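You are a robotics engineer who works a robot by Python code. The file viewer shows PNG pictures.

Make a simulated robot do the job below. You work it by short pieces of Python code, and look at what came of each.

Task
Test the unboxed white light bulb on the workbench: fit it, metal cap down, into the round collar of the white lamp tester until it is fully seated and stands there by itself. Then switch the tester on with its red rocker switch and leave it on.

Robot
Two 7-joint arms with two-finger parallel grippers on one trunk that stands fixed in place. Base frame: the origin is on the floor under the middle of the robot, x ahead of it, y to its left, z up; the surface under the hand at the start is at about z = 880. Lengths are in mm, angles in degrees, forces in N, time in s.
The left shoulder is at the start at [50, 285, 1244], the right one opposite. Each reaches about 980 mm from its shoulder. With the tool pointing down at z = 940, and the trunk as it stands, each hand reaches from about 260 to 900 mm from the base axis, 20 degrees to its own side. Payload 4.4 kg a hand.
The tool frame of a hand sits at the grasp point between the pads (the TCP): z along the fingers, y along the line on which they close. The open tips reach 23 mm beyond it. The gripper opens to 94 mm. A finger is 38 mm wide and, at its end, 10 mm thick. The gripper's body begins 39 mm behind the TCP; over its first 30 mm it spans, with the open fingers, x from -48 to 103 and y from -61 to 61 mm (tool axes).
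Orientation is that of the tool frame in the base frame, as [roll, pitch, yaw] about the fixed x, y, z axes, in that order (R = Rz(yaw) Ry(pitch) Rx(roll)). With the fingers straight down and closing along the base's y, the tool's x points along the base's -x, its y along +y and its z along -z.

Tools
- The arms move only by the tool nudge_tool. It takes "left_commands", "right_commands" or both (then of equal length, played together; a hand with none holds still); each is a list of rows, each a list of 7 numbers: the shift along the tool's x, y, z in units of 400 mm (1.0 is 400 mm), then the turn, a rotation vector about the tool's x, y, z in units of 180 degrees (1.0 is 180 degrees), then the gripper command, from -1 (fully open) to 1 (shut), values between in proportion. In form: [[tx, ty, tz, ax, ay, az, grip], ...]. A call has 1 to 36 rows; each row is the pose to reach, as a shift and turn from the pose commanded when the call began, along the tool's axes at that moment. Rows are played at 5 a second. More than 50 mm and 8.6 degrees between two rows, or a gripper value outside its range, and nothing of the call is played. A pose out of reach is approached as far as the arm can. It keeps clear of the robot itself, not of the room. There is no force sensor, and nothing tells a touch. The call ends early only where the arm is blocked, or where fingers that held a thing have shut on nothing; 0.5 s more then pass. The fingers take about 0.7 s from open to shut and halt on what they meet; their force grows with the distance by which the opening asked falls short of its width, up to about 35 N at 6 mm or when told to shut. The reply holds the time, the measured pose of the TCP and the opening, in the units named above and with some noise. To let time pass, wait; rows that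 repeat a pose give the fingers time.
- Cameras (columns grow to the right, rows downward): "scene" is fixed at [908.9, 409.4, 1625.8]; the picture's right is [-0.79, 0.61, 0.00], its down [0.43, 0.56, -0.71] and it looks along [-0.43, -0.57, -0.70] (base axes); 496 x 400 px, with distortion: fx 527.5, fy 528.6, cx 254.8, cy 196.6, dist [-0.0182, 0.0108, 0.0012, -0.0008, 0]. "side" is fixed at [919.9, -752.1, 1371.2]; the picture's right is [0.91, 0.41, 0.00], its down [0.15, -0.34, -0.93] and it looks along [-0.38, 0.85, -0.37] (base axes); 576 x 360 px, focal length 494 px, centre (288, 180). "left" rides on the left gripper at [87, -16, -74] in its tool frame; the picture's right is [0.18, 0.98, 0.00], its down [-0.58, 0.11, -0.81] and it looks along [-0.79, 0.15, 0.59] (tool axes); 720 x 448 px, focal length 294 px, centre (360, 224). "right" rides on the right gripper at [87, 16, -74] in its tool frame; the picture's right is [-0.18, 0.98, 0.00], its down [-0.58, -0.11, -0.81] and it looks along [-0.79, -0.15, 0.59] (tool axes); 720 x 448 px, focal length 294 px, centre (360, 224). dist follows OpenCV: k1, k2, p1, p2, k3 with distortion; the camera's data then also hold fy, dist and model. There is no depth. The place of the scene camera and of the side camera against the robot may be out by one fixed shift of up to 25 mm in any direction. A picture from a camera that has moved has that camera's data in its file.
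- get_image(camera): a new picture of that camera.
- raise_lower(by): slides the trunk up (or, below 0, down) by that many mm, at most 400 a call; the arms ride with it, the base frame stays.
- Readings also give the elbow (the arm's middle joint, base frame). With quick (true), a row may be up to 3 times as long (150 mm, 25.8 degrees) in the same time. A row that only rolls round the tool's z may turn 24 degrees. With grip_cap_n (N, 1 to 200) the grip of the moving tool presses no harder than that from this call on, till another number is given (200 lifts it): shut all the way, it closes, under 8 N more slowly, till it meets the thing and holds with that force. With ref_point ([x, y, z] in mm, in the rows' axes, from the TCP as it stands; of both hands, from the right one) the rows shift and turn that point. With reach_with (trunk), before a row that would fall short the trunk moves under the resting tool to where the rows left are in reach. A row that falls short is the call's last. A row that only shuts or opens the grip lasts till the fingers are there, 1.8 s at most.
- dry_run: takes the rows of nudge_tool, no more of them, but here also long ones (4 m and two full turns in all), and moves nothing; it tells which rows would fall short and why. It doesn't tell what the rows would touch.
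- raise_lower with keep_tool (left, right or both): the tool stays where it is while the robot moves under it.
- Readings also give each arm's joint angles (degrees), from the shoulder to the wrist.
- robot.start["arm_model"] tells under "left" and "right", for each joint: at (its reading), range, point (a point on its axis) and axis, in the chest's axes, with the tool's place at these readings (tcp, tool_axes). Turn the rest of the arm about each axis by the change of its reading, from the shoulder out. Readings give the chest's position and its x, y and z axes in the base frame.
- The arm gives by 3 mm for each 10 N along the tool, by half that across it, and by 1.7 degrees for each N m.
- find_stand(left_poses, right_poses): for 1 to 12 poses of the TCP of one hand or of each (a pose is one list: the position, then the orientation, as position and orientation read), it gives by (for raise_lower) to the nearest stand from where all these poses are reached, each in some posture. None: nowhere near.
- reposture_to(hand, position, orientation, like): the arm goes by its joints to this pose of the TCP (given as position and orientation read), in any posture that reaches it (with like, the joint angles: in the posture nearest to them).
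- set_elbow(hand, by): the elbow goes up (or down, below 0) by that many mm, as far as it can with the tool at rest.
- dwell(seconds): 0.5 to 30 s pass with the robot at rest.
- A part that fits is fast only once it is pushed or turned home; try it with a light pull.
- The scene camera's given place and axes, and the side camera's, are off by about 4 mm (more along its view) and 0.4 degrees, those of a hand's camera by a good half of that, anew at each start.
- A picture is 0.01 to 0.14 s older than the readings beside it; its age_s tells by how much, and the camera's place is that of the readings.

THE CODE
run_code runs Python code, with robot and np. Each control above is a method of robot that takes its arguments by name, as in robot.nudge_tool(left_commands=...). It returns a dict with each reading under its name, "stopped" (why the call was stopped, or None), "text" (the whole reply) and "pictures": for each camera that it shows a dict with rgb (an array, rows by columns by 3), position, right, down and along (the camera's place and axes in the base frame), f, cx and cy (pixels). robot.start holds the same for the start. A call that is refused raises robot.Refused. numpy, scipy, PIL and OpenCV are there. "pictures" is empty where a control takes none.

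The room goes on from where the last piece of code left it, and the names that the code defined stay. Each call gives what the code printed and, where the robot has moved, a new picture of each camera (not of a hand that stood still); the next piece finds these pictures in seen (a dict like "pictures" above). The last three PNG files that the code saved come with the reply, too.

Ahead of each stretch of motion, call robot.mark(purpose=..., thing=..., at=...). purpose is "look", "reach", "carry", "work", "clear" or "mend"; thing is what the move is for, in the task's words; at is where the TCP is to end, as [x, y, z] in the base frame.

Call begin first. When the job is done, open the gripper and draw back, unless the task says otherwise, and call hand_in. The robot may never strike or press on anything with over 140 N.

Request:
begin()

```text
The code runs in /workdir/runs/start0.
clock: 0.0
left_position: [524.6, 192.5, 1267.4]
left_orientation: [180.0, 0.0, 180.0]
left_grip_width: 94.0
left_joint angles: [90.5, 38.0, -63.7, 107.5, 99.0, -115.2, 71.6]
left_elbow: [390.2, 528.5, 1254.9]
right_position: [583.9, -367.7, 1181.6]
right_orientation: [180.0, 0.0, 180.0]
right_grip_width: 94.2
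right_joint angles: [72.7, 52.5, -52.4, 101.7, -96.2, 115.1, -135.7]
right_elbow: [311.5, -607.6, 1175.7]
trunk travel left (down, up): [-324.0, 240.0]
chest position: [-0.7, -0.3, 1243.3]
chest axes: [[1.0, 0.0, 0.0], [0.0, 1.0, 0.0], [0.0, 0.0, 1.0]]
at 0 s; pictures: scene, right, left, side
```

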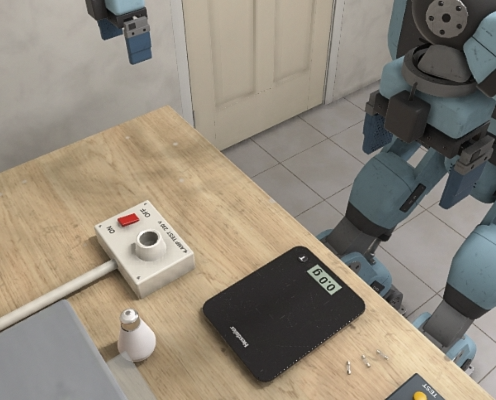

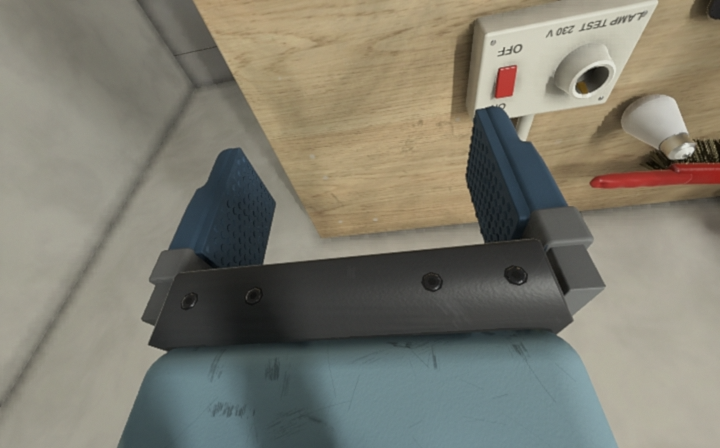

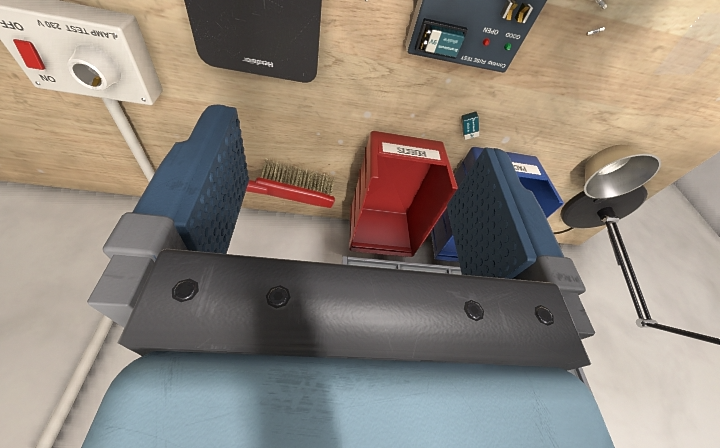

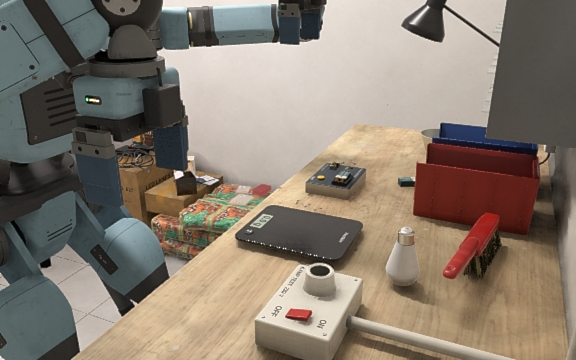

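```python
import numpy as np, cv2
from PIL import Image
S=robot.start
print(S.keys())
P=S['pictures']
for k,v in P.items():
    print(k,{a:(b if a!='rgb' else b.shape) for a,b in v.items()})
print(S['arm_model'])
def crop(p,x0,y0,x1,y1,s,name):
    im=Image.fromarray(p['rgb']).crop((x0,y0,x1,y1)).resize(((x1-x0)*s,(y1-y0)*s),Image.BICUBIC); im.save(name)
crop(P['scene'],80,185,220,375,6,'a.png')
crop(P['side'],240,210,440,360,6,'b.png')
crop(P['right'],460,0,720,200,5,'c.png')
```

```text
dict_keys(['stopped', 'text', 'clock', 'left_position', 'left_orientation', 'left_grip_width', 'left_joint angles', 'left_elbow', 'right_position', 'right_orientation', 'right_grip_width', 'right_joint angles', 'right_elbow', 'trunk travel left (down, up)', 'chest position', 'chest axes', 'pictures', 'arm_model'])
scene {'position': array([ 908.9,  409.4, 1625.8]), 'right': array([-0.7928,  0.6094,  0.    ]), 'down': array([ 0.4272,  0.5558, -0.7132]), 'along': array([-0.4346, -0.5654, -0.701 ]), 'f': 527.5, 'cx': 254.8, 'cy': 196.6, 'fy': 528.6, 'dist': array([-0.0182,  0.0108,  0.0012, -0.0008,  0.    ]), 'model': 'radial', 'age_s': 0.064, 'rgb': (400, 496, 3)}
right {'position': array([ 494.9, -352.4, 1256.1]), 'right': array([1.825e-01, 9.832e-01, 9.000e-04]), 'down': array([ 0.5809, -0.1085,  0.8067]), 'along': array([ 0.7933, -0.1467, -0.5909]), 'f': 294.1, 'cx': 360.0, 'cy': 224.0, 'age_s': 0.038, 'rgb': (448, 720, 3)}
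left {'position': array([ 437.8,  176.6, 1340.1]), 'right': array([-1.833e-01,  9.831e-01,  1.000e-04]), 'down': array([0.5822, 0.1086, 0.8058]), 'along': array([ 0.7922,  0.1477, -0.5922]), 'f': 294.1, 'cx': 360.0, 'cy': 224.0, 'age_s': 0.024, 'rgb': (448, 720, 3)}
side {'position': array([ 919.9, -752.1, 1371.2]), 'right': array([0.9118, 0.4107, 0.    ]), 'down': array([ 0.1512, -0.3357, -0.9298]), 'along': array([-0.3818,  0.8477, -0.3682]), 'f': 494.5, 'cx': 288.0, 'cy': 180.0, 'age_s': 0.094, 'rgb': (360, 576, 3)}
{'left': {'at': [90.46, 38.03, -63.66, 107.53, 98.97, -115.17, 71.63], 'range': [[-66.0, 170.0], [-23.0, 147.0], [-147.0, 147.0], [2.0, 144.0], [-164.0, 164.0], [-115.0, 115.0], [-172.0, 172.0]], 'point': [[50.0, 209.4, 0.0], [50.0, 285.0, 0.0], [149.2, 362.6, 0.8], [391.8, 529.6, 11.6], [446.7, 427.2, 68.9], [524.4, 193.6, 184.6], [524.4, 193.6, 129.6]], 'axis': [[0.0, -1.0, 0.0], [-0.008, 0.0, 1.0], [-0.7877, -0.6161, -0.0063], [0.2805, -0.3495, -0.894], [-0.2858, 0.8587, -0.4254], [-0.9488, -0.3158, 0.0001], [0.0001, 0.0001, 1.0]], 'slides': [False, False, False, False, False, False, False], 'tcp': [524.4, 193.6, 22.6], 'tool_axes': [[-1.0, -0.0006, 0.0001], [-0.0006, 1.0, -0.0001], [-0.0001, -0.0001, -1.0]]}, 'right': {'at': [72.66, 52.47, -52.36, 101.65, -96.2, 115.1, -135.7], 'range': [[-66.0, 170.0], [-23.0, 147.0], [-147.0, 147.0], [2.0, 144.0], [-164.0, 164.0], [-115.0, 115.0], [-172.0, 172.0]], 'point': [[50.0, -209.4, 0.0], [50.0, -285.0, 0.0], [123.3, -384.9, -22.9], [309.8, -608.4, -68.3], [407.3, -541.1, -16.0], [583.6, -369.0, 99.4], [583.6, -369.0, 44.4]], 'axis': [[0.0, -1.0, 0.0], [-0.298, 0.0, -0.9546], [0.5814, -0.7931, -0.1815], [-0.2263, -0.372, 0.9002], [0.6479, 0.6326, 0.4243], [-0.6986, 0.7155, 0.0], [0.0001, 0.0001, -1.0]], 'slides':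 [False, False, False, False, False, False, False], 'tcp': [583.6, -369.0, -62.6], 'tool_axes': [[-1.0, -0.0002, -0.0001], [-0.0002, 1.0, 0.0001], [0.0001, 0.0001, -1.0]]}}
at 0 s; pictures: a.png, b.png, c.png
```

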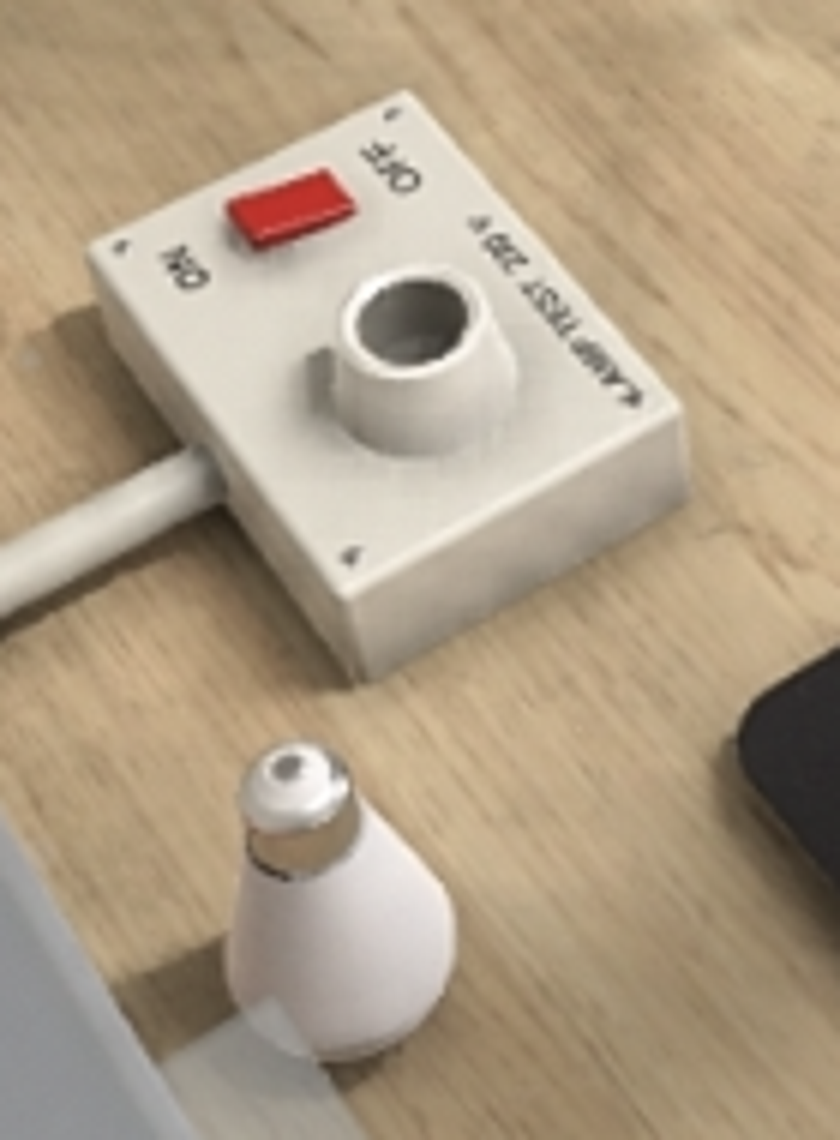

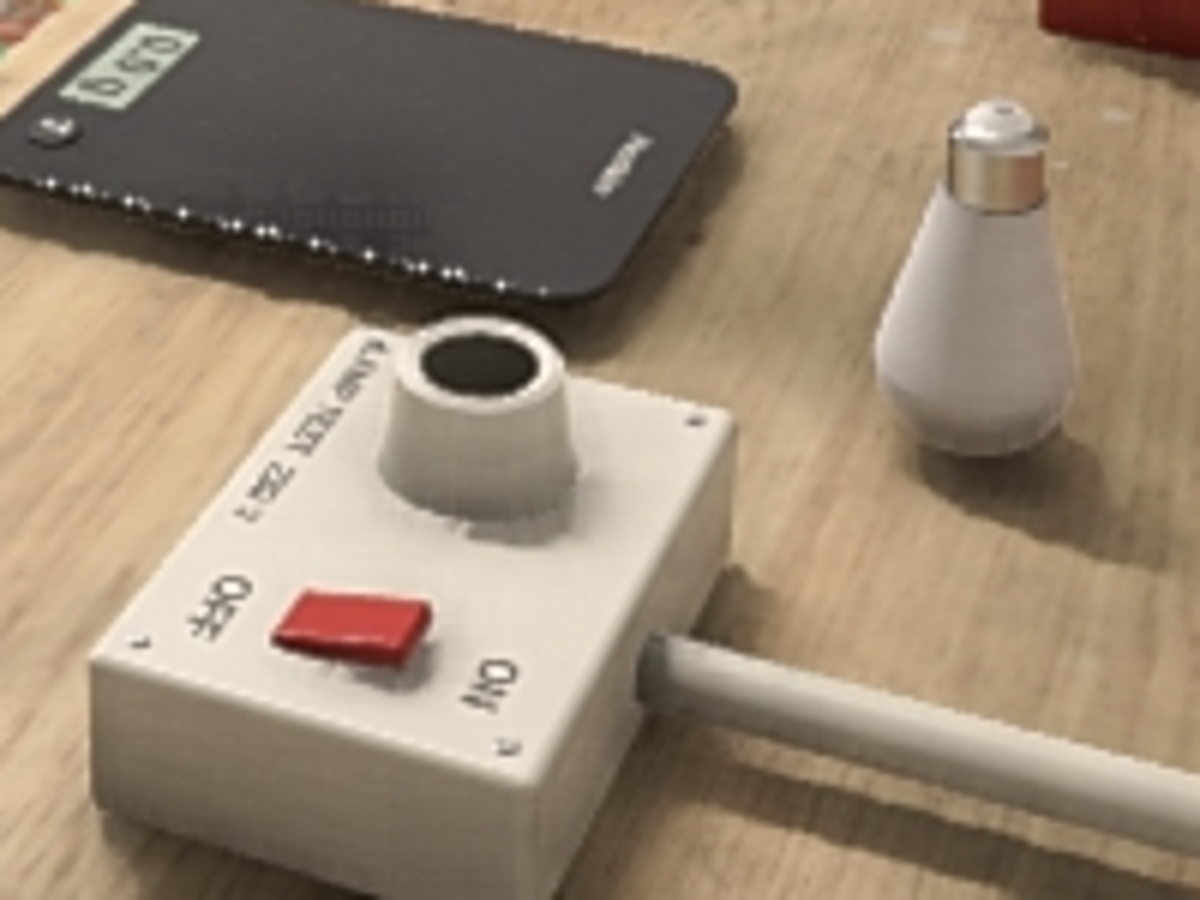

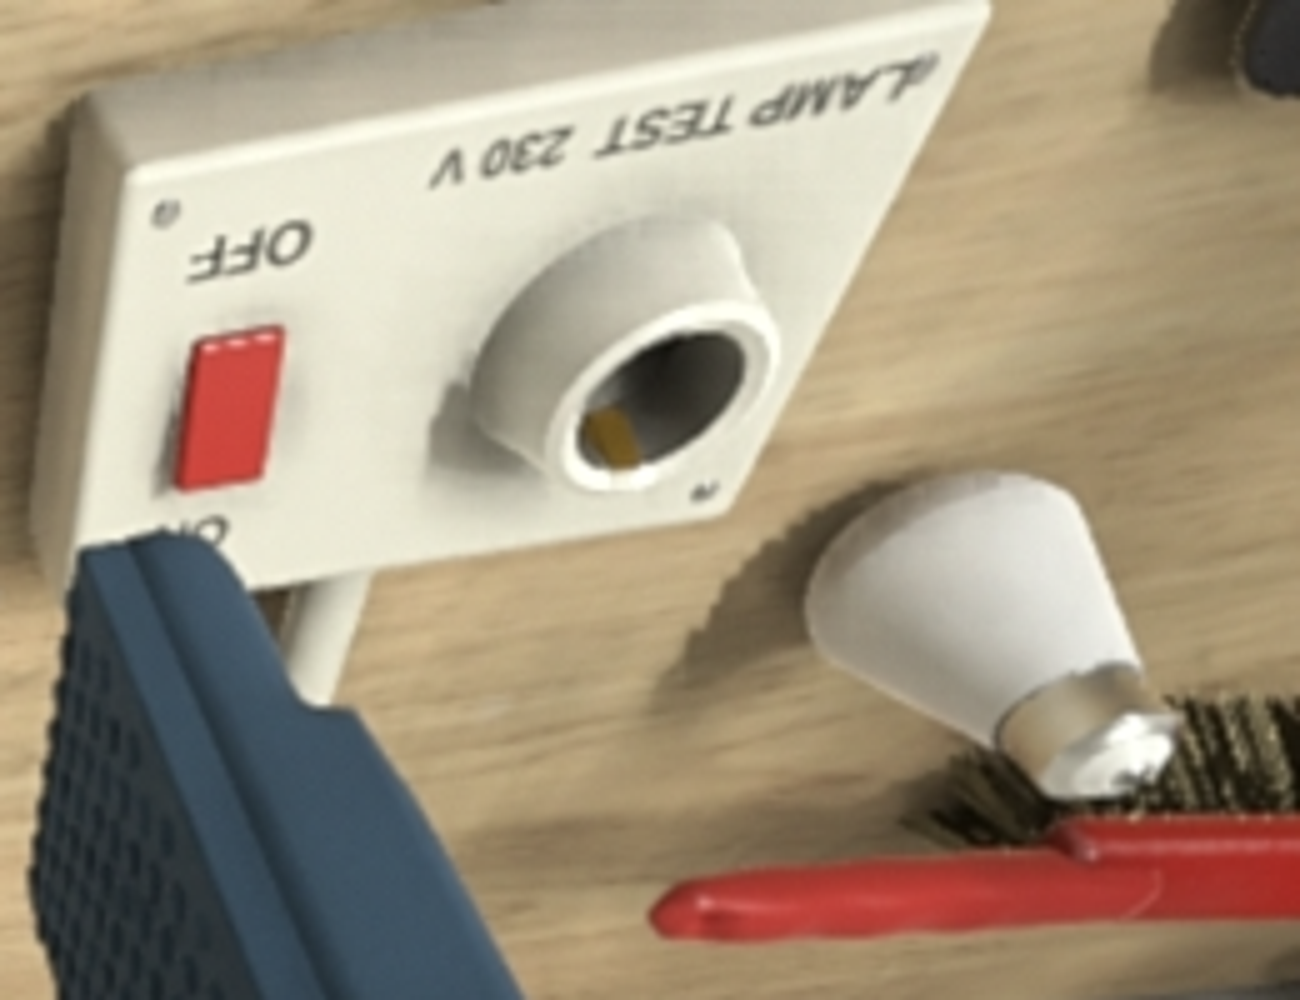

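```python
crop(P['left'],0,0,180,130,6,'a.png')
crop(P['side'],370,200,520,310,8,'b.png')
crop(P['scene'],100,290,180,380,10,'c.png')
def ray(p,u,v):
    fx=p['f'];fy=p.get('fy',fx)
    if 'dist' in p and p['dist'] is not None:
        K=np.array([[fx,0,p['cx']],[0,fy,p['cy']],[0,0,1.]])
        x,y=cv2.undistortPoints(np.array([[[u,v]]],float),K,np.array(p['dist']))[0,0]
    else: x=(u-p['cx'])/fx;y=(v-p['cy'])/fy
    d=x*np.array(p['right'])+y*np.array(p['down'])+np.array(p['along'])
    return np.array(p['position'],float),d/np.linalg.norm(d)
def proj(p,X):
    X=np.atleast_2d(np.array(X,float))-np.array(p['position'])
    x=X@np.array(p['right']);y=X@np.array(p['down']);z=X@np.array(p['along'])
    x=x/z;y=y/z
    if 'dist' in p and p['dist'] is not None:
        k1,k2,p1,p2,k3=p['dist'];r2=x*x+y*y;k=1+k1*r2+k2*r2**2+k3*r2**3
        x,y=x*k+2*p1*x*y+p2*(r2+2*x*x), y*k+p1*(r2+2*y*y)+2*p2*x*y
    return np.c_[p['f']*x+p['cx'],p.get('fy',p['f'])*y+p['cy']]
def tri(obs):
    A=np.zeros((3,3));b=np.zeros(3);rs=[]
    for p,u,v in obs:
        o,d=ray(p,u,v);M=np.eye(3)-np.outer(d,d);A+=M;b+=M@o;rs.append((o,M))
    X=np.linalg.solve(A,b)
    return X.round(1),[round(float(np.linalg.norm(M@(X-o))),1) for o,M in rs]
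def onz(p,u,v,z):
    o,d=ray(p,u,v);return (o+d*(z-o[2])/d[2]).round(1)
sc=lambda x,y:(P['scene'],80+x/6-.5,185+y/6-.5)
sd=lambda x,y:(P['side'],240+x/6-.5,210+y/6-.5)
rt=lambda x,y:(P['right'],460+x/5-.5,y/5-.5)
F={'collar':[sc(411,320),sd(480,363),rt(661,400)],
'tip':[sc(288,768),sd(1003,108),rt(1130,768)],
'screw_off':[sc(392,114),sd(140,641),rt(166,214)],
'screw_farleft':[sc(351,555),sd(696,420),rt(705,491)],
'screw_L':[sc(634,400),sd(378,347),rt(925,65)],
'screw_on':[sc(121,247),sd(508,746)],
}
for k,o in F.items():
    print(k,tri(o),tri(o[:2]))
```

```text
collar (array([ 695.9, -148.9,  966.7]), [4.9, 5.6, 8.2]) (array([ 700.4, -148.6,  972. ]), [0.5, 0.5])
tip (array([796.1, -19.7, 995.6]), [5.3, 9.1, 11.6]) (array([ 800.7,  -18.8, 1004.2]), [0.1, 0.1])
screw_off (array([ 651.4, -247.5,  940.2]), [4.9, 2.6, 6.1]) (array([ 655.3, -249.1,  943.3]), [0.2, 0.2])
screw_farleft (array([ 741. , -109.3,  938.3]), [5.0, 6.2, 8.8]) (array([ 745.5, -109.1,  944.2]), [0.0, 0.0])
screw_L (array([ 652.3, -109.7,  938.9]), [4.0, 5.1, 7.1]) (array([ 656.6, -109.2,  943.4]), [0.4, 0.4])
screw_on (array([ 745.2, -248.9,  943.5]), [0.2, 0.2]) (array([ 745.2, -248.9,  943.5]), [0.2, 0.2])
at 0 s; pictures: a.png, b.png, c.png
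```

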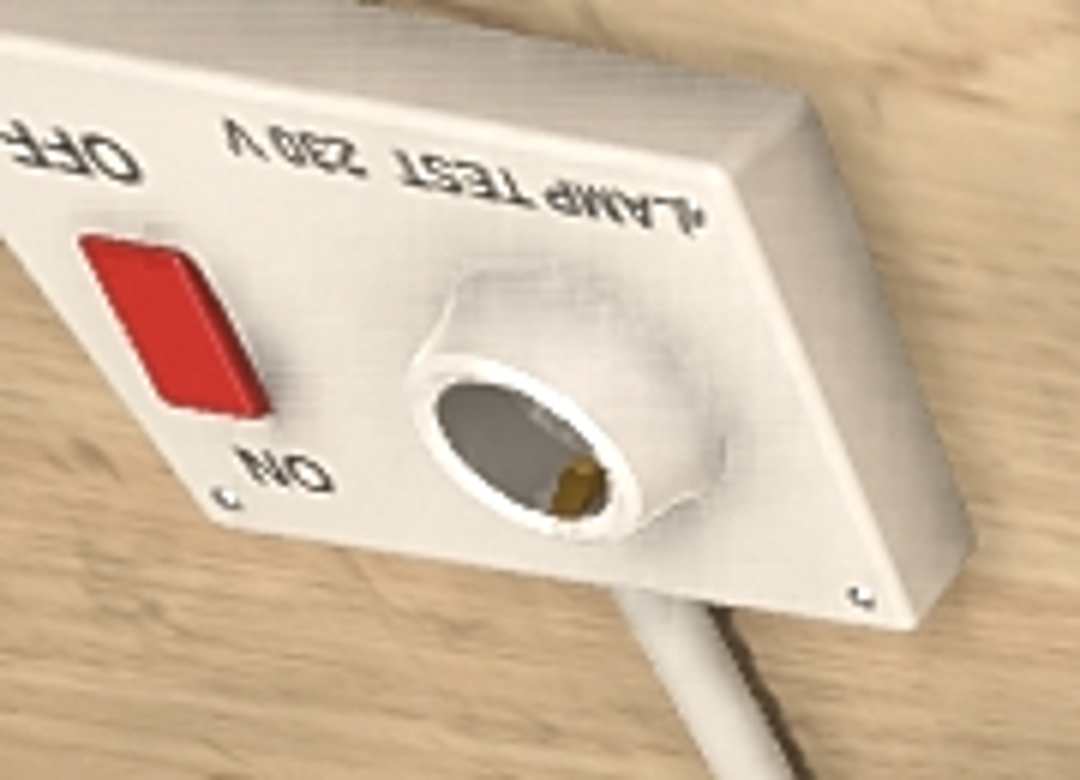

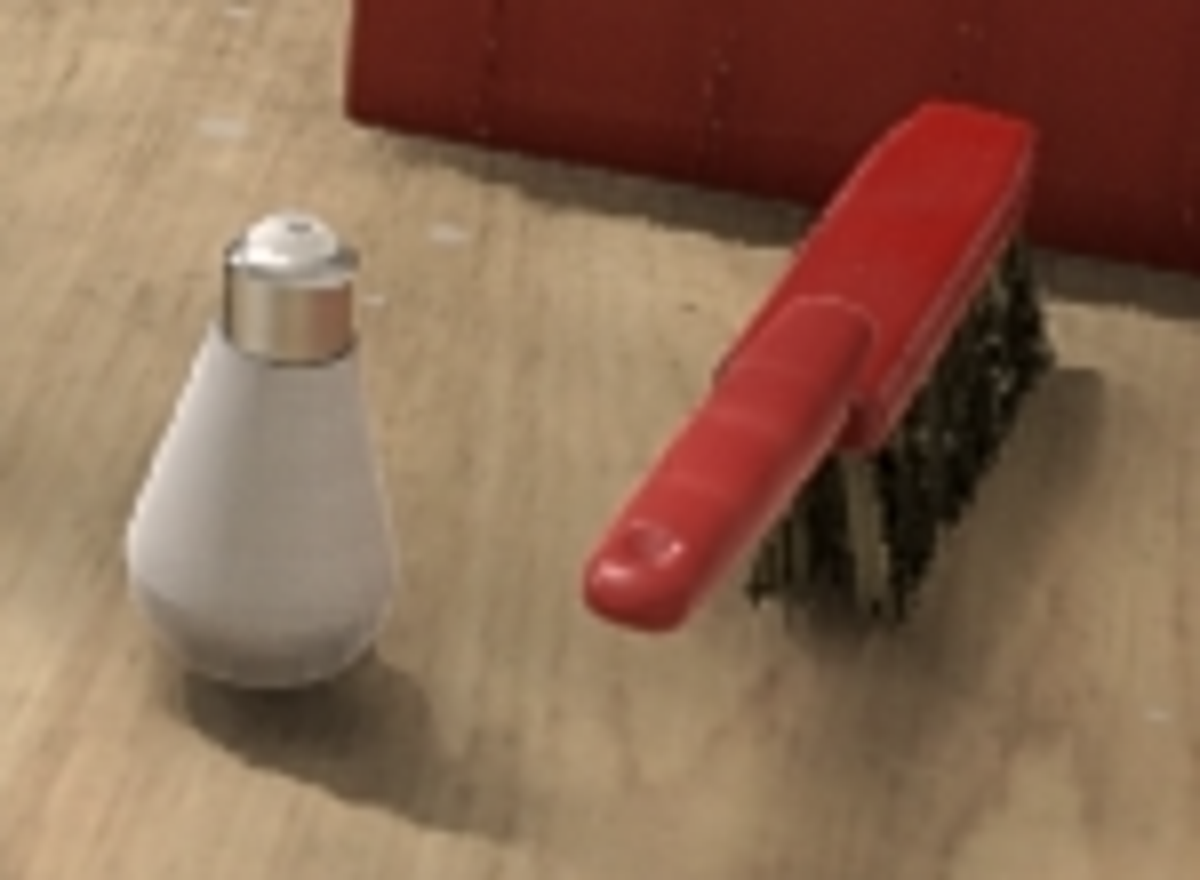

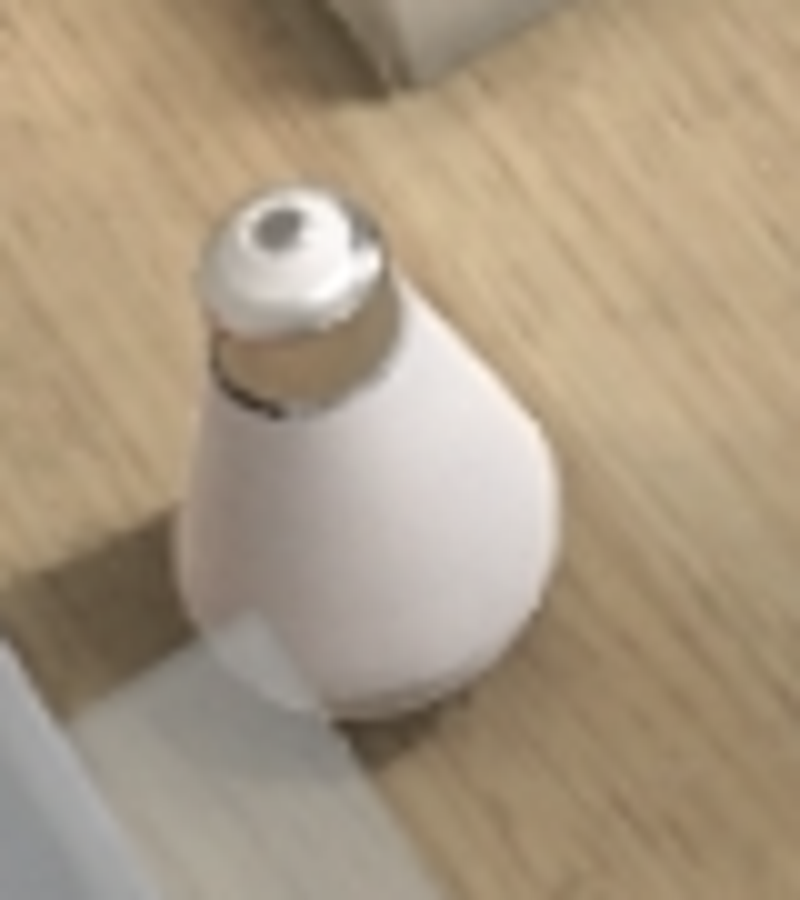

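```python
lf=lambda x,y:(P['left'],x/6-.5,y/6-.5)
F['collar'].append(lf(523,450));F['screw_farleft'].append(lf(862,597));F['screw_L'].append(lf(692,218));F['screw_on'].append(lf(228,498))
for k in ['collar','screw_farleft','screw_L']:
    a=tri(F[k][2:]);b=tri(F[k][:2]);print(k,a,b,b[0]-a[0])
for k in P: Image.fromarray(P[k]['rgb']).resize((P[k]['rgb'].shape[1]*2,P[k]['rgb'].shape[0]*2),Image.BICUBIC).save(k+'.png') if k!='right' else None
```

```text
collar (array([ 696.3, -142. ,  951.4]), [0.1, 0.1]) (array([ 700.4, -148.6,  972. ]), [0.5, 0.5]) [ 4.1 -6.6 20.6]
screw_farleft (array([ 741.6, -101.8,  922.6]), [0.1, 0.1]) (array([ 745.5, -109.1,  944.2]), [0.0, 0.0]) [ 3.9 -7.3 21.6]
screw_L (array([ 652.2, -101.7,  923.9]), [0.6, 0.6]) (array([ 656.6, -109.2,  943.4]), [0.4, 0.4]) [ 4.4 -7.5 19.5]
at 0 s; pictures: scene.png, left.png, side.png
```

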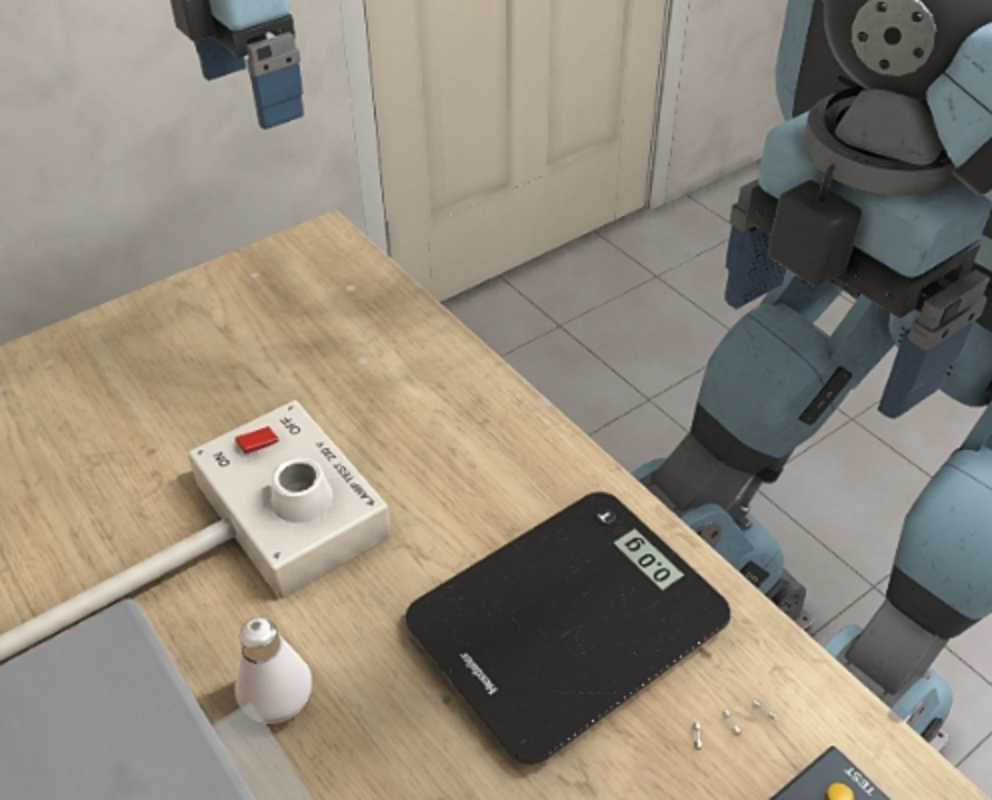

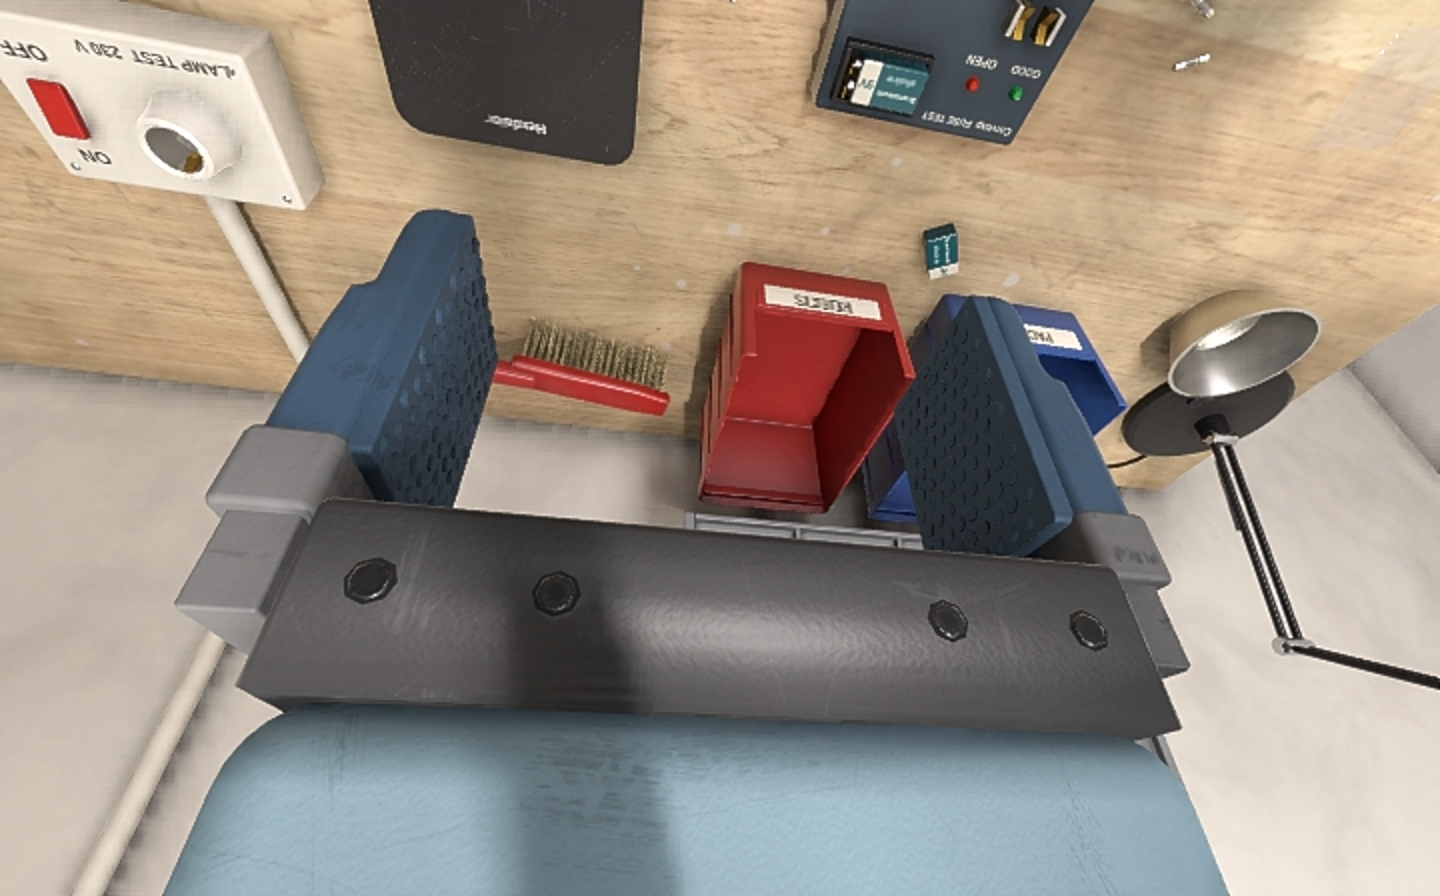

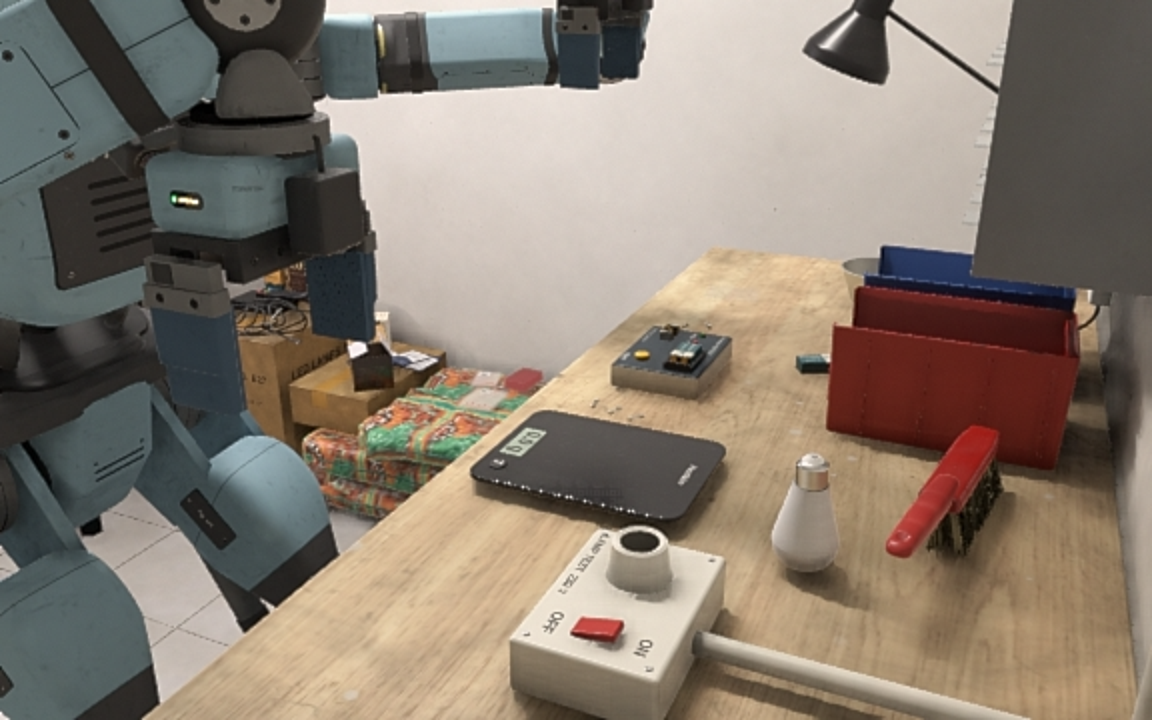

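```python
SH=np.array([4.1,-7.1,20.6])
def fix(p):
    q=dict(p);q['position']=np.array(p['position'])-SH;return q
def grab(cam,n=6):
    ims=[]
    for i in range(n):
        r=robot.get_image(camera=cam);p=r['pictures'][cam];ims.append(p['rgb'].astype(float))
    q=dict(p);q['rgb']=np.clip(np.mean(ims,0),0,255).round().astype(np.uint8)
    return fix(q) if cam in('scene','side') else q
C0={c:grab(c) for c in ['scene','side','right','left']}
for c in C0: print(c,C0[c]['position'],C0[c]['along'])
Sc,Sd=C0['scene'],C0['side']
s2=lambda x,y:(Sd,x/2-.5,y/2-.5);c2=lambda x,y:(Sc,x/2-.5,y/2-.5);l2=lambda x,y:(P['left'],x/2-.5,y/2-.5)
sc=lambda x,y:(Sc,80+x/6-.5,185+y/6-.5)
sd=lambda x,y:(Sd,240+x/6-.5,210+y/6-.5)
print('brush tip',tri([s2(897,548),rt(665,915)]))
print('brush end',tri([s2(985,430),l2(668,405)]))
print('bin corner',tri([s2(829,430),l2(742,264)]))
print('cab corner',tri([s2(975,275),l2(686,514)]))
print('cab corner top?',[onz(*c2(133,600),z) for z in (1300,1350,1400,1450)])
print('scale',[onz(*c2(*q),895) for q in [(405,615),(600,490),(735,615),(530,765)]])
print('rocker',tri([sc(226,205),sd(405,650),rt(178,488),lf(172,405)]),tri([sc(254,238),sd(432,602),rt(261,480),lf(250,417)]),tri([sc(329,170),sd(273,637),rt(198,338),lf(80,236)]),tri([sc(354,203),sd(303,591),rt(284,327),lf(172,250)]))
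print('tester foot',tri([sc(690,497),lf(803,93)]),tri([sc(362,683),lf(975,540)]))
def overlay(p,box,s,polys,name,pts=()):
    x0,y0,x1,y1=box
    im=np.array(Image.fromarray(p['rgb']).crop(box).resize(((x1-x0)*s,(y1-y0)*s),Image.BICUBIC))
    for pl in polys:
        uv=(proj(p,pl)+.5-[x0,y0])*s-.5
        cv2.polylines(im,[np.round(uv*16).astype(np.int32)],False,(0,255,0),1,cv2.LINE_AA,4)
    for q in pts:
        uv=((proj(p,q)+.5-[x0,y0])*s-.5)[0];cv2.circle(im,tuple(np.round(uv).astype(int).tolist()),3,(255,0,0),-1)
    Image.fromarray(im).save(name)
def circ(c,r,ax=(0,0,1),n=60):
    ax=np.array(ax,float);ax/=np.linalg.norm(ax);a=np.cross(ax,[1,0.01,0]);a/=np.linalg.norm(a);b=np.cross(ax,a)
    t=np.linspace(0,2*np.pi,n+1)[:,None];return np.array(c)+r*(np.cos(t)*a+np.sin(t)*b)
B=np.array([796.6,-11.7,983.6])
prof=[(0,4),(7,13.2),(26,13.2),(26,15),(78,29),(95,22),(105,8)]
pl=[circ(B-[0,0,d],r) for d,r in prof]
overlay(Sd,(375,215,435,295),12,pl,'a.png');overlay(Sc,(105,300,170,370),12,pl,'b.png');overlay(C0['right'],(610,85,710,170),10,pl,'c.png')
```

```text
scene [ 904.8  416.5 1605.2] [-0.4346 -0.5654 -0.701 ]
side [ 915.8 -745.  1350.6] [-0.3818  0.8477 -0.3682]
right [ 494.9 -352.4 1256.1] [ 0.7933 -0.1467 -0.5909]
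left [ 437.8  176.6 1340.1] [ 0.7922  0.1477 -0.5922]
brush tip (array([872.3, -67.1, 947. ]), [1.4, 1.4])
brush end (array([919.1, 209.3, 932.6]), [2.4, 2.4])
bin corner (array([765.1, 257.5, 882.4]), [1.0, 1.0])
cab corner (array([ 888.8,  229.5, 1080.4]), [1.7, 1.7])
cab corner top? [array([ 880.4,  171. , 1300. ]), array([ 884.4,  211.2, 1350. ]), array([ 888.4,  251.5, 1400. ]), array([ 892.4,  291.7, 1450. ])]
scale [array([682.5,  -9.9, 895. ]), array([475.2, -13.3, 895. ]), array([475.2, 149.7, 895. ]), array([681.4, 148.5, 895. ])]
rocker (array([ 712. , -230.4,  931.5]), [0.7, 0.3, 0.4, 0.7]) (array([ 711.6, -212.9,  932.9]), [0.8, 0.4, 0.5, 0.7]) (array([ 679.4, -230.6,  925.4]), [0.8, 0.5, 0.1, 0.6]) (array([ 679.5, -213.1,  926.1]), [0.1, 0.2, 0.5, 0.4])
tester foot (array([643.3, -94.9, 879.2]), [0.3, 0.3]) (array([749.4, -94.5, 879.6]), [0.7, 0.7])
at 0 s; pictures: a.png, b.png, c.png
```

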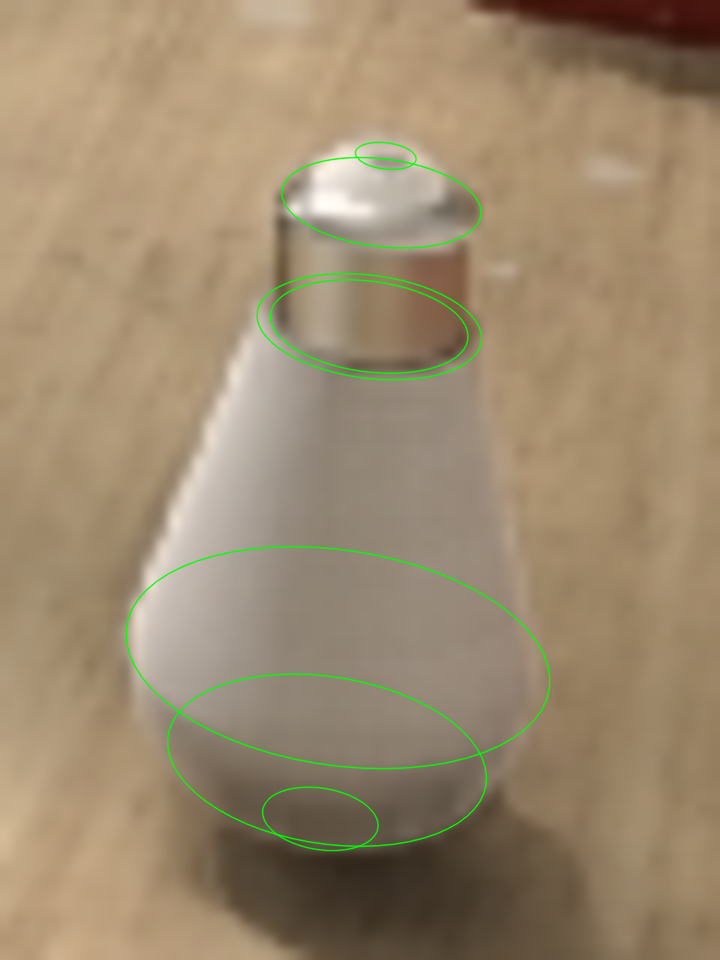

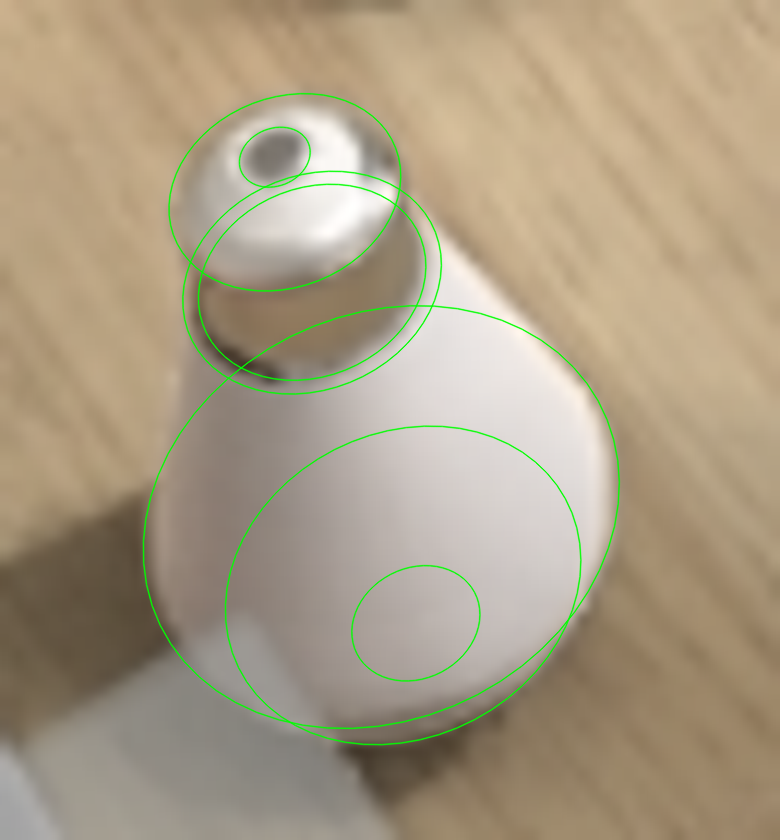

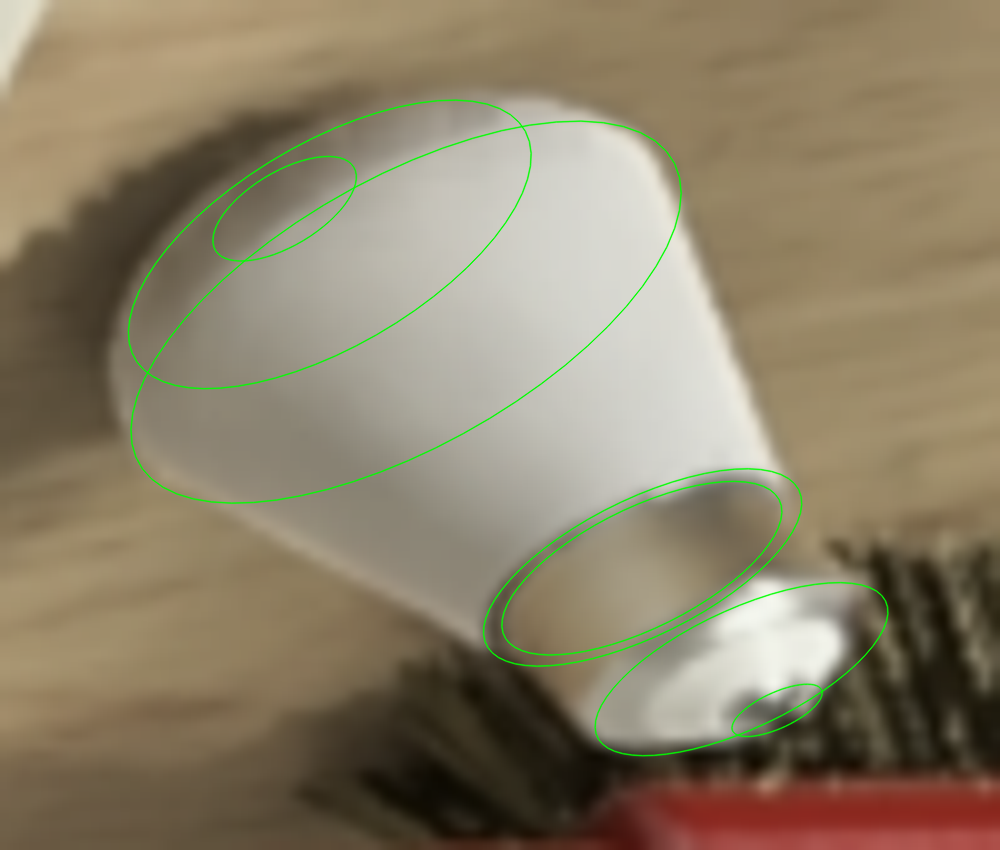

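```python
from scipy.spatial.transform import Rotation as Rot, Slerp
from scipy.interpolate import BSpline
def Rm(o): return Rot.from_euler('xyz',o,degrees=True).as_matrix()
def eul(R): return Rot.from_matrix(R).as_euler('xyz',degrees=True)
def Rax(ax,a): return Rot.from_euler(ax,a,degrees=True).as_matrix()
RD=Rm([180,0,180])
cmd={h:[np.array(S[h+'_position'],float),RD.copy(),-1.0] for h in('left','right')}
def gw(w): return float(np.clip(1-2*w/94,-1,1))
def rows_of(h,poses):
    p0,R0,_=cmd[h]
    return [list(R0.T@(p-p0)/400)+list(Rot.from_matrix(R0.T@R).as_rotvec()/np.pi)+[g] for p,R,g in poses]
def ease(n,a=0.25):
    t=(np.arange(n)+.5)/n;v=np.minimum(1,np.minimum(t,1-t)/a);return np.cumsum(v)/v.sum()
def path(h,ctrl,R1,n,g=None,rspan=(0,1),gspan=(0,1),start=None):
    p0,R0,g0=start or cmd[h];g=g0 if g is None else g
    c=np.array([p0]+[np.array(q,float) for q in ctrl]);k=len(c)-1
    sp=BSpline([0]*(k+1)+[1]*(k+1),c,k);tt=np.linspace(0,1,400);pp=sp(tt)
    L=np.r_[0,np.cumsum(np.linalg.norm(np.diff(pp,axis=0),axis=1))]+tt*1e-6
    sl=Slerp([0,1],Rot.from_matrix([R0,R1]));out=[]
    for s in ease(n):
        f=lambda sp_:float(np.clip((s-sp_[0])/(sp_[1]-sp_[0]),0,1))
        out.append((sp(np.interp(s*L[-1],L,tt)),sl(f(rspan)).as_matrix(),g0+(g-g0)*f(gspan)))
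    return out
def steps(h,poses):
    q=[cmd[h]]+list(poses)
    return max(np.linalg.norm(b[0]-a[0]) for a,b in zip(q,q[1:])),max(np.degrees(Rot.from_matrix(a[1].T@b[1]).magnitude()) for a,b in zip(q,q[1:]))
def go(left=None,right=None,dry=False,**kw):
    global last
    a={}
    for h,ps in(('left',left),('right',right)):
        if ps is not None: a[h+'_commands']=[[float(x) for x in r] for r in rows_of(h,ps)];print(h,'steps',np.round(steps(h,ps),1))
    if dry: r=robot.dry_run(**a);print(r['text']);return r
    r=robot.nudge_tool(**a,**kw);last=r
    for h,ps in(('left',left),('right',right)):
        if ps is not None:
            cmd[h]=[np.array(ps[-1][0]),np.array(ps[-1][1]),ps[-1][2]];print(h,'cmd',cmd[h][0].round(1),eul(cmd[h][1]).round(1))
    print(r['stopped']);print(r['text']);return r
B=np.array([796.2,-11.9,983.5])
RG=Rax('z',-20)@Rax('y',-20)@RD
print(RG.round(2),eul(RG))
G=B-[0,0,13]-RG[:,2]*15
PRE=G+[0,0,45]-RG[:,2]*15
print(G,PRE)
Tflip=Rax('x',-90)@Rax('z',20)
RLH=Tflip@RG;RRH=Rax('x',90)@RD
print(RLH.round(2),RRH.round(2))
TIPH=np.array([600,20,1120.]);LH=TIPH+Tflip@(G-B)
p1=path('left',[PRE-RG[:,2]*110,PRE],RG,14,gw(58))
p2=path('left',[G],RG,4,start=p1[-1])
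p3=path('left',[G+[0,0,110],LH],RLH,18,start=p2[-1],rspan=(.12,1))
go(left=p1+p2+p3,dry=True)
RH=TIPH-[0,77,0]
q1=path('right',[RH-[0,140,0],RH-[0,70,0]],RRH,16)
q2=path('right',[RH],RRH,3,start=q1[-1])
q3=path('right',[[696,-142,1120],[696,-142,1005]],RD,16,start=q2[-1])
go(right=q1+q2+q3,dry=True)
go(left=[p3[-1]]*3,right=[q1[-1],q2[-2],q2[-1]],dry=True)
```

```text
[[-0.88  0.34  0.32]
 [ 0.32  0.94 -0.12]
 [-0.34  0.   -0.94]] [180.  20. 160.]
[791.37909293 -10.14533332 984.59538931] [ 786.55818585   -8.39066665 1043.69077862]
[[-0.94  0.    0.34]
 [-0.34  0.   -0.94]
 [-0.   -1.   -0.  ]] [[-1.  0.  0.]
 [ 0.  0.  1.]
 [ 0.  1. -0.]]
left steps [38.6  7.7]
every row is in reach
right steps [30.   7.5]
every row is in reach
left steps [236.7  91.7]
right steps [249.  90.]
every row is in reach
at 0 s; pictures: scene, side
```

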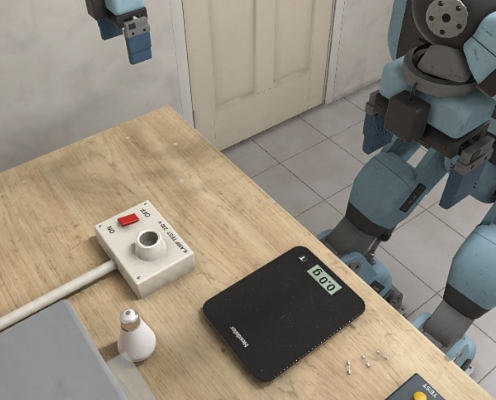

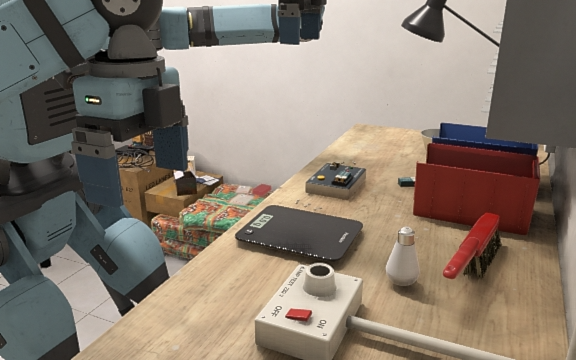

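```python
PRE=G+[0,0,30]-RG[:,2]*15
robot.mark(purpose='reach',thing='white light bulb',at=G.round(1).tolist())
go(left=path('left',[PRE-RG[:,2]*110,PRE],RG,14,gw(58)))
C1={c:grab(c,3) for c in ['scene','side','left']}
prof=[(0,3),(7,13.1),(25,13.1),(25,15),(80,28.5),(95,22)]
pl=[circ(B-[0,0,d],r) for d,r in prof]
COL=np.array([696.3,-142,951.4])
overlay(C1['left'],(0,0,720,448),2,pl+[circ(COL,15)],'a.png')
```

```text
left steps [39.3  2.7]
left cmd [ 786.6   -8.4 1028.7] [180.  20. 160.]
None
clock: 3.2
left_position: [787.6, -6.8, 1028.2]
left_orientation: [-179.9, 19.8, 159.9]
left_grip_width: 57.9
left_joint angles: [84.7, 6.0, -90.1, 56.6, 75.4, -69.4, 32.8]
left_elbow: [466.6, 311.2, 1207.9]
right_position: [583.9, -367.5, 1181.8]
right_orientation: [180.0, 0.0, 180.0]
right_grip_width: 94.2
right_joint angles: [72.6, 52.5, -52.4, 101.7, -96.2, 115.0, -135.7]
right_elbow: [309.9, -605.8, 1174.8]
left joints allow a turn about the tool's z of: [200.0, -140.0]
trunk travel left (down, up): [-324.0, 240.0]
chest position: [0.9, -0.0, 1245.0]
chest axes: [[1.0, 0.0, 0.0], [0.0, 1.0, -0.0002], [0.0, 0.0002, 1.0]]
at 3 s; pictures: scene, left, side, a.png
```

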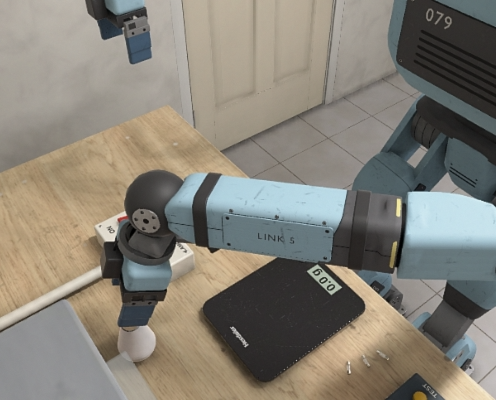

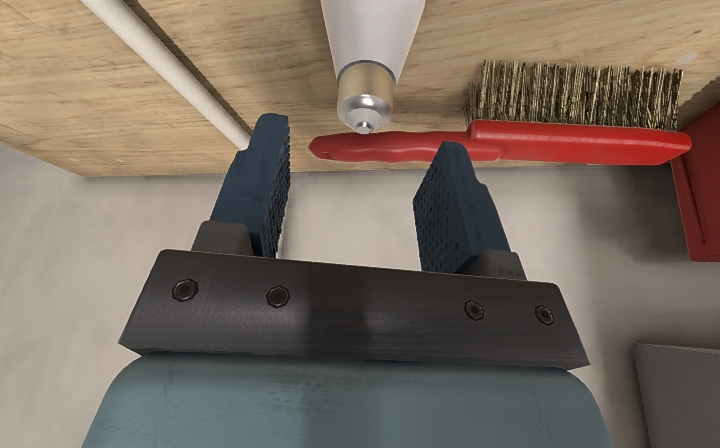

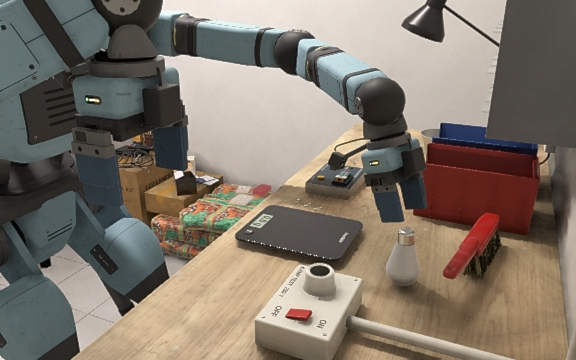

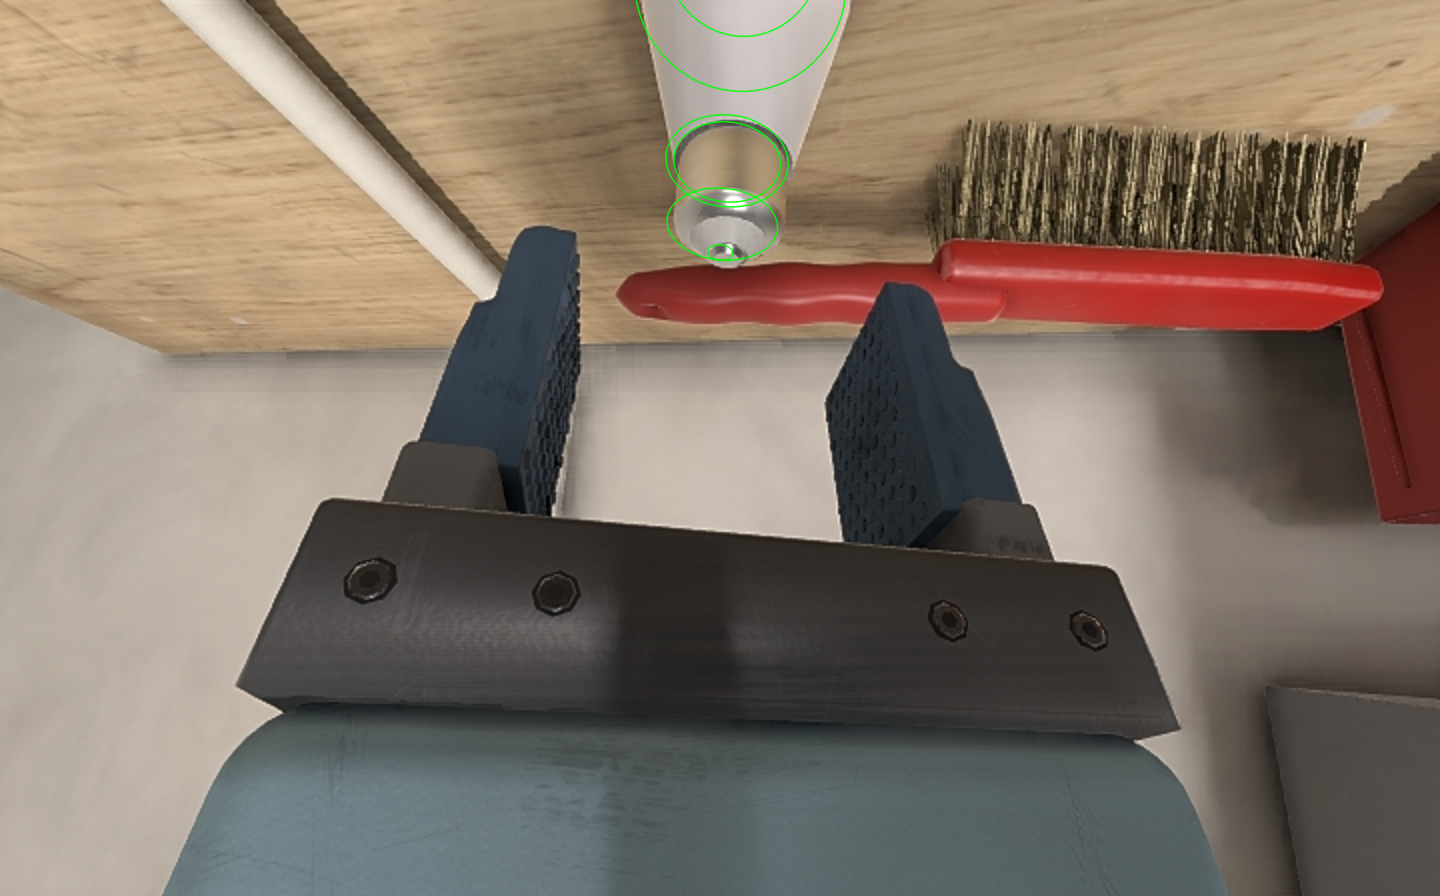

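```python
def camT(p):
    R=np.c_[p['right'],p['down'],p['along']];U,_,V=np.linalg.svd(R);return np.array(p['position'],float),U@V
MOUNT={}
for h in('left','right'):
    m=S['arm_model'][h];t=np.array(m['tcp'])+[0,0,1244];R=np.array(m['tool_axes']).T
    c,Rc=camT(P[h]);MOUNT[h]=(R.T@(c-t),R.T@Rc);print(h,MOUNT[h][0])
def tcp_of(p,h):
    c,Rc=camT(p);R=Rc@MOUNT[h][1].T;return c-R@MOUNT[h][0],R
t,R=tcp_of(C1['left'],'left');print(t,eul(R))
def fingers(t,R,w):
    return [np.array([t+R@np.array(q) for q in [(19,s*w/2,-25),(19,s*w/2,23),(-19,s*w/2,23),(-19,s*w/2,-25)]]) for s in(-1,1)]
overlay(C1['left'],(230,30,510,280),4,pl+fingers(t,R,58),'a.png')
overlay(C1['side'],(350,160,450,300),8,pl+fingers(t,R,58),'b.png')
overlay(C1['scene'],(95,270,185,370),10,pl+fingers(t,R,58),'c.png')
```

```text
left [ 86.61755 -16.95539 -73.48964]
right [ 88.68921  16.62521 -74.70721]
[ 786.12788515   -6.15877572 1027.29877514] [-179.81952666   19.98996425  159.98094655]
at 3 s; pictures: a.png, b.png, c.png
```

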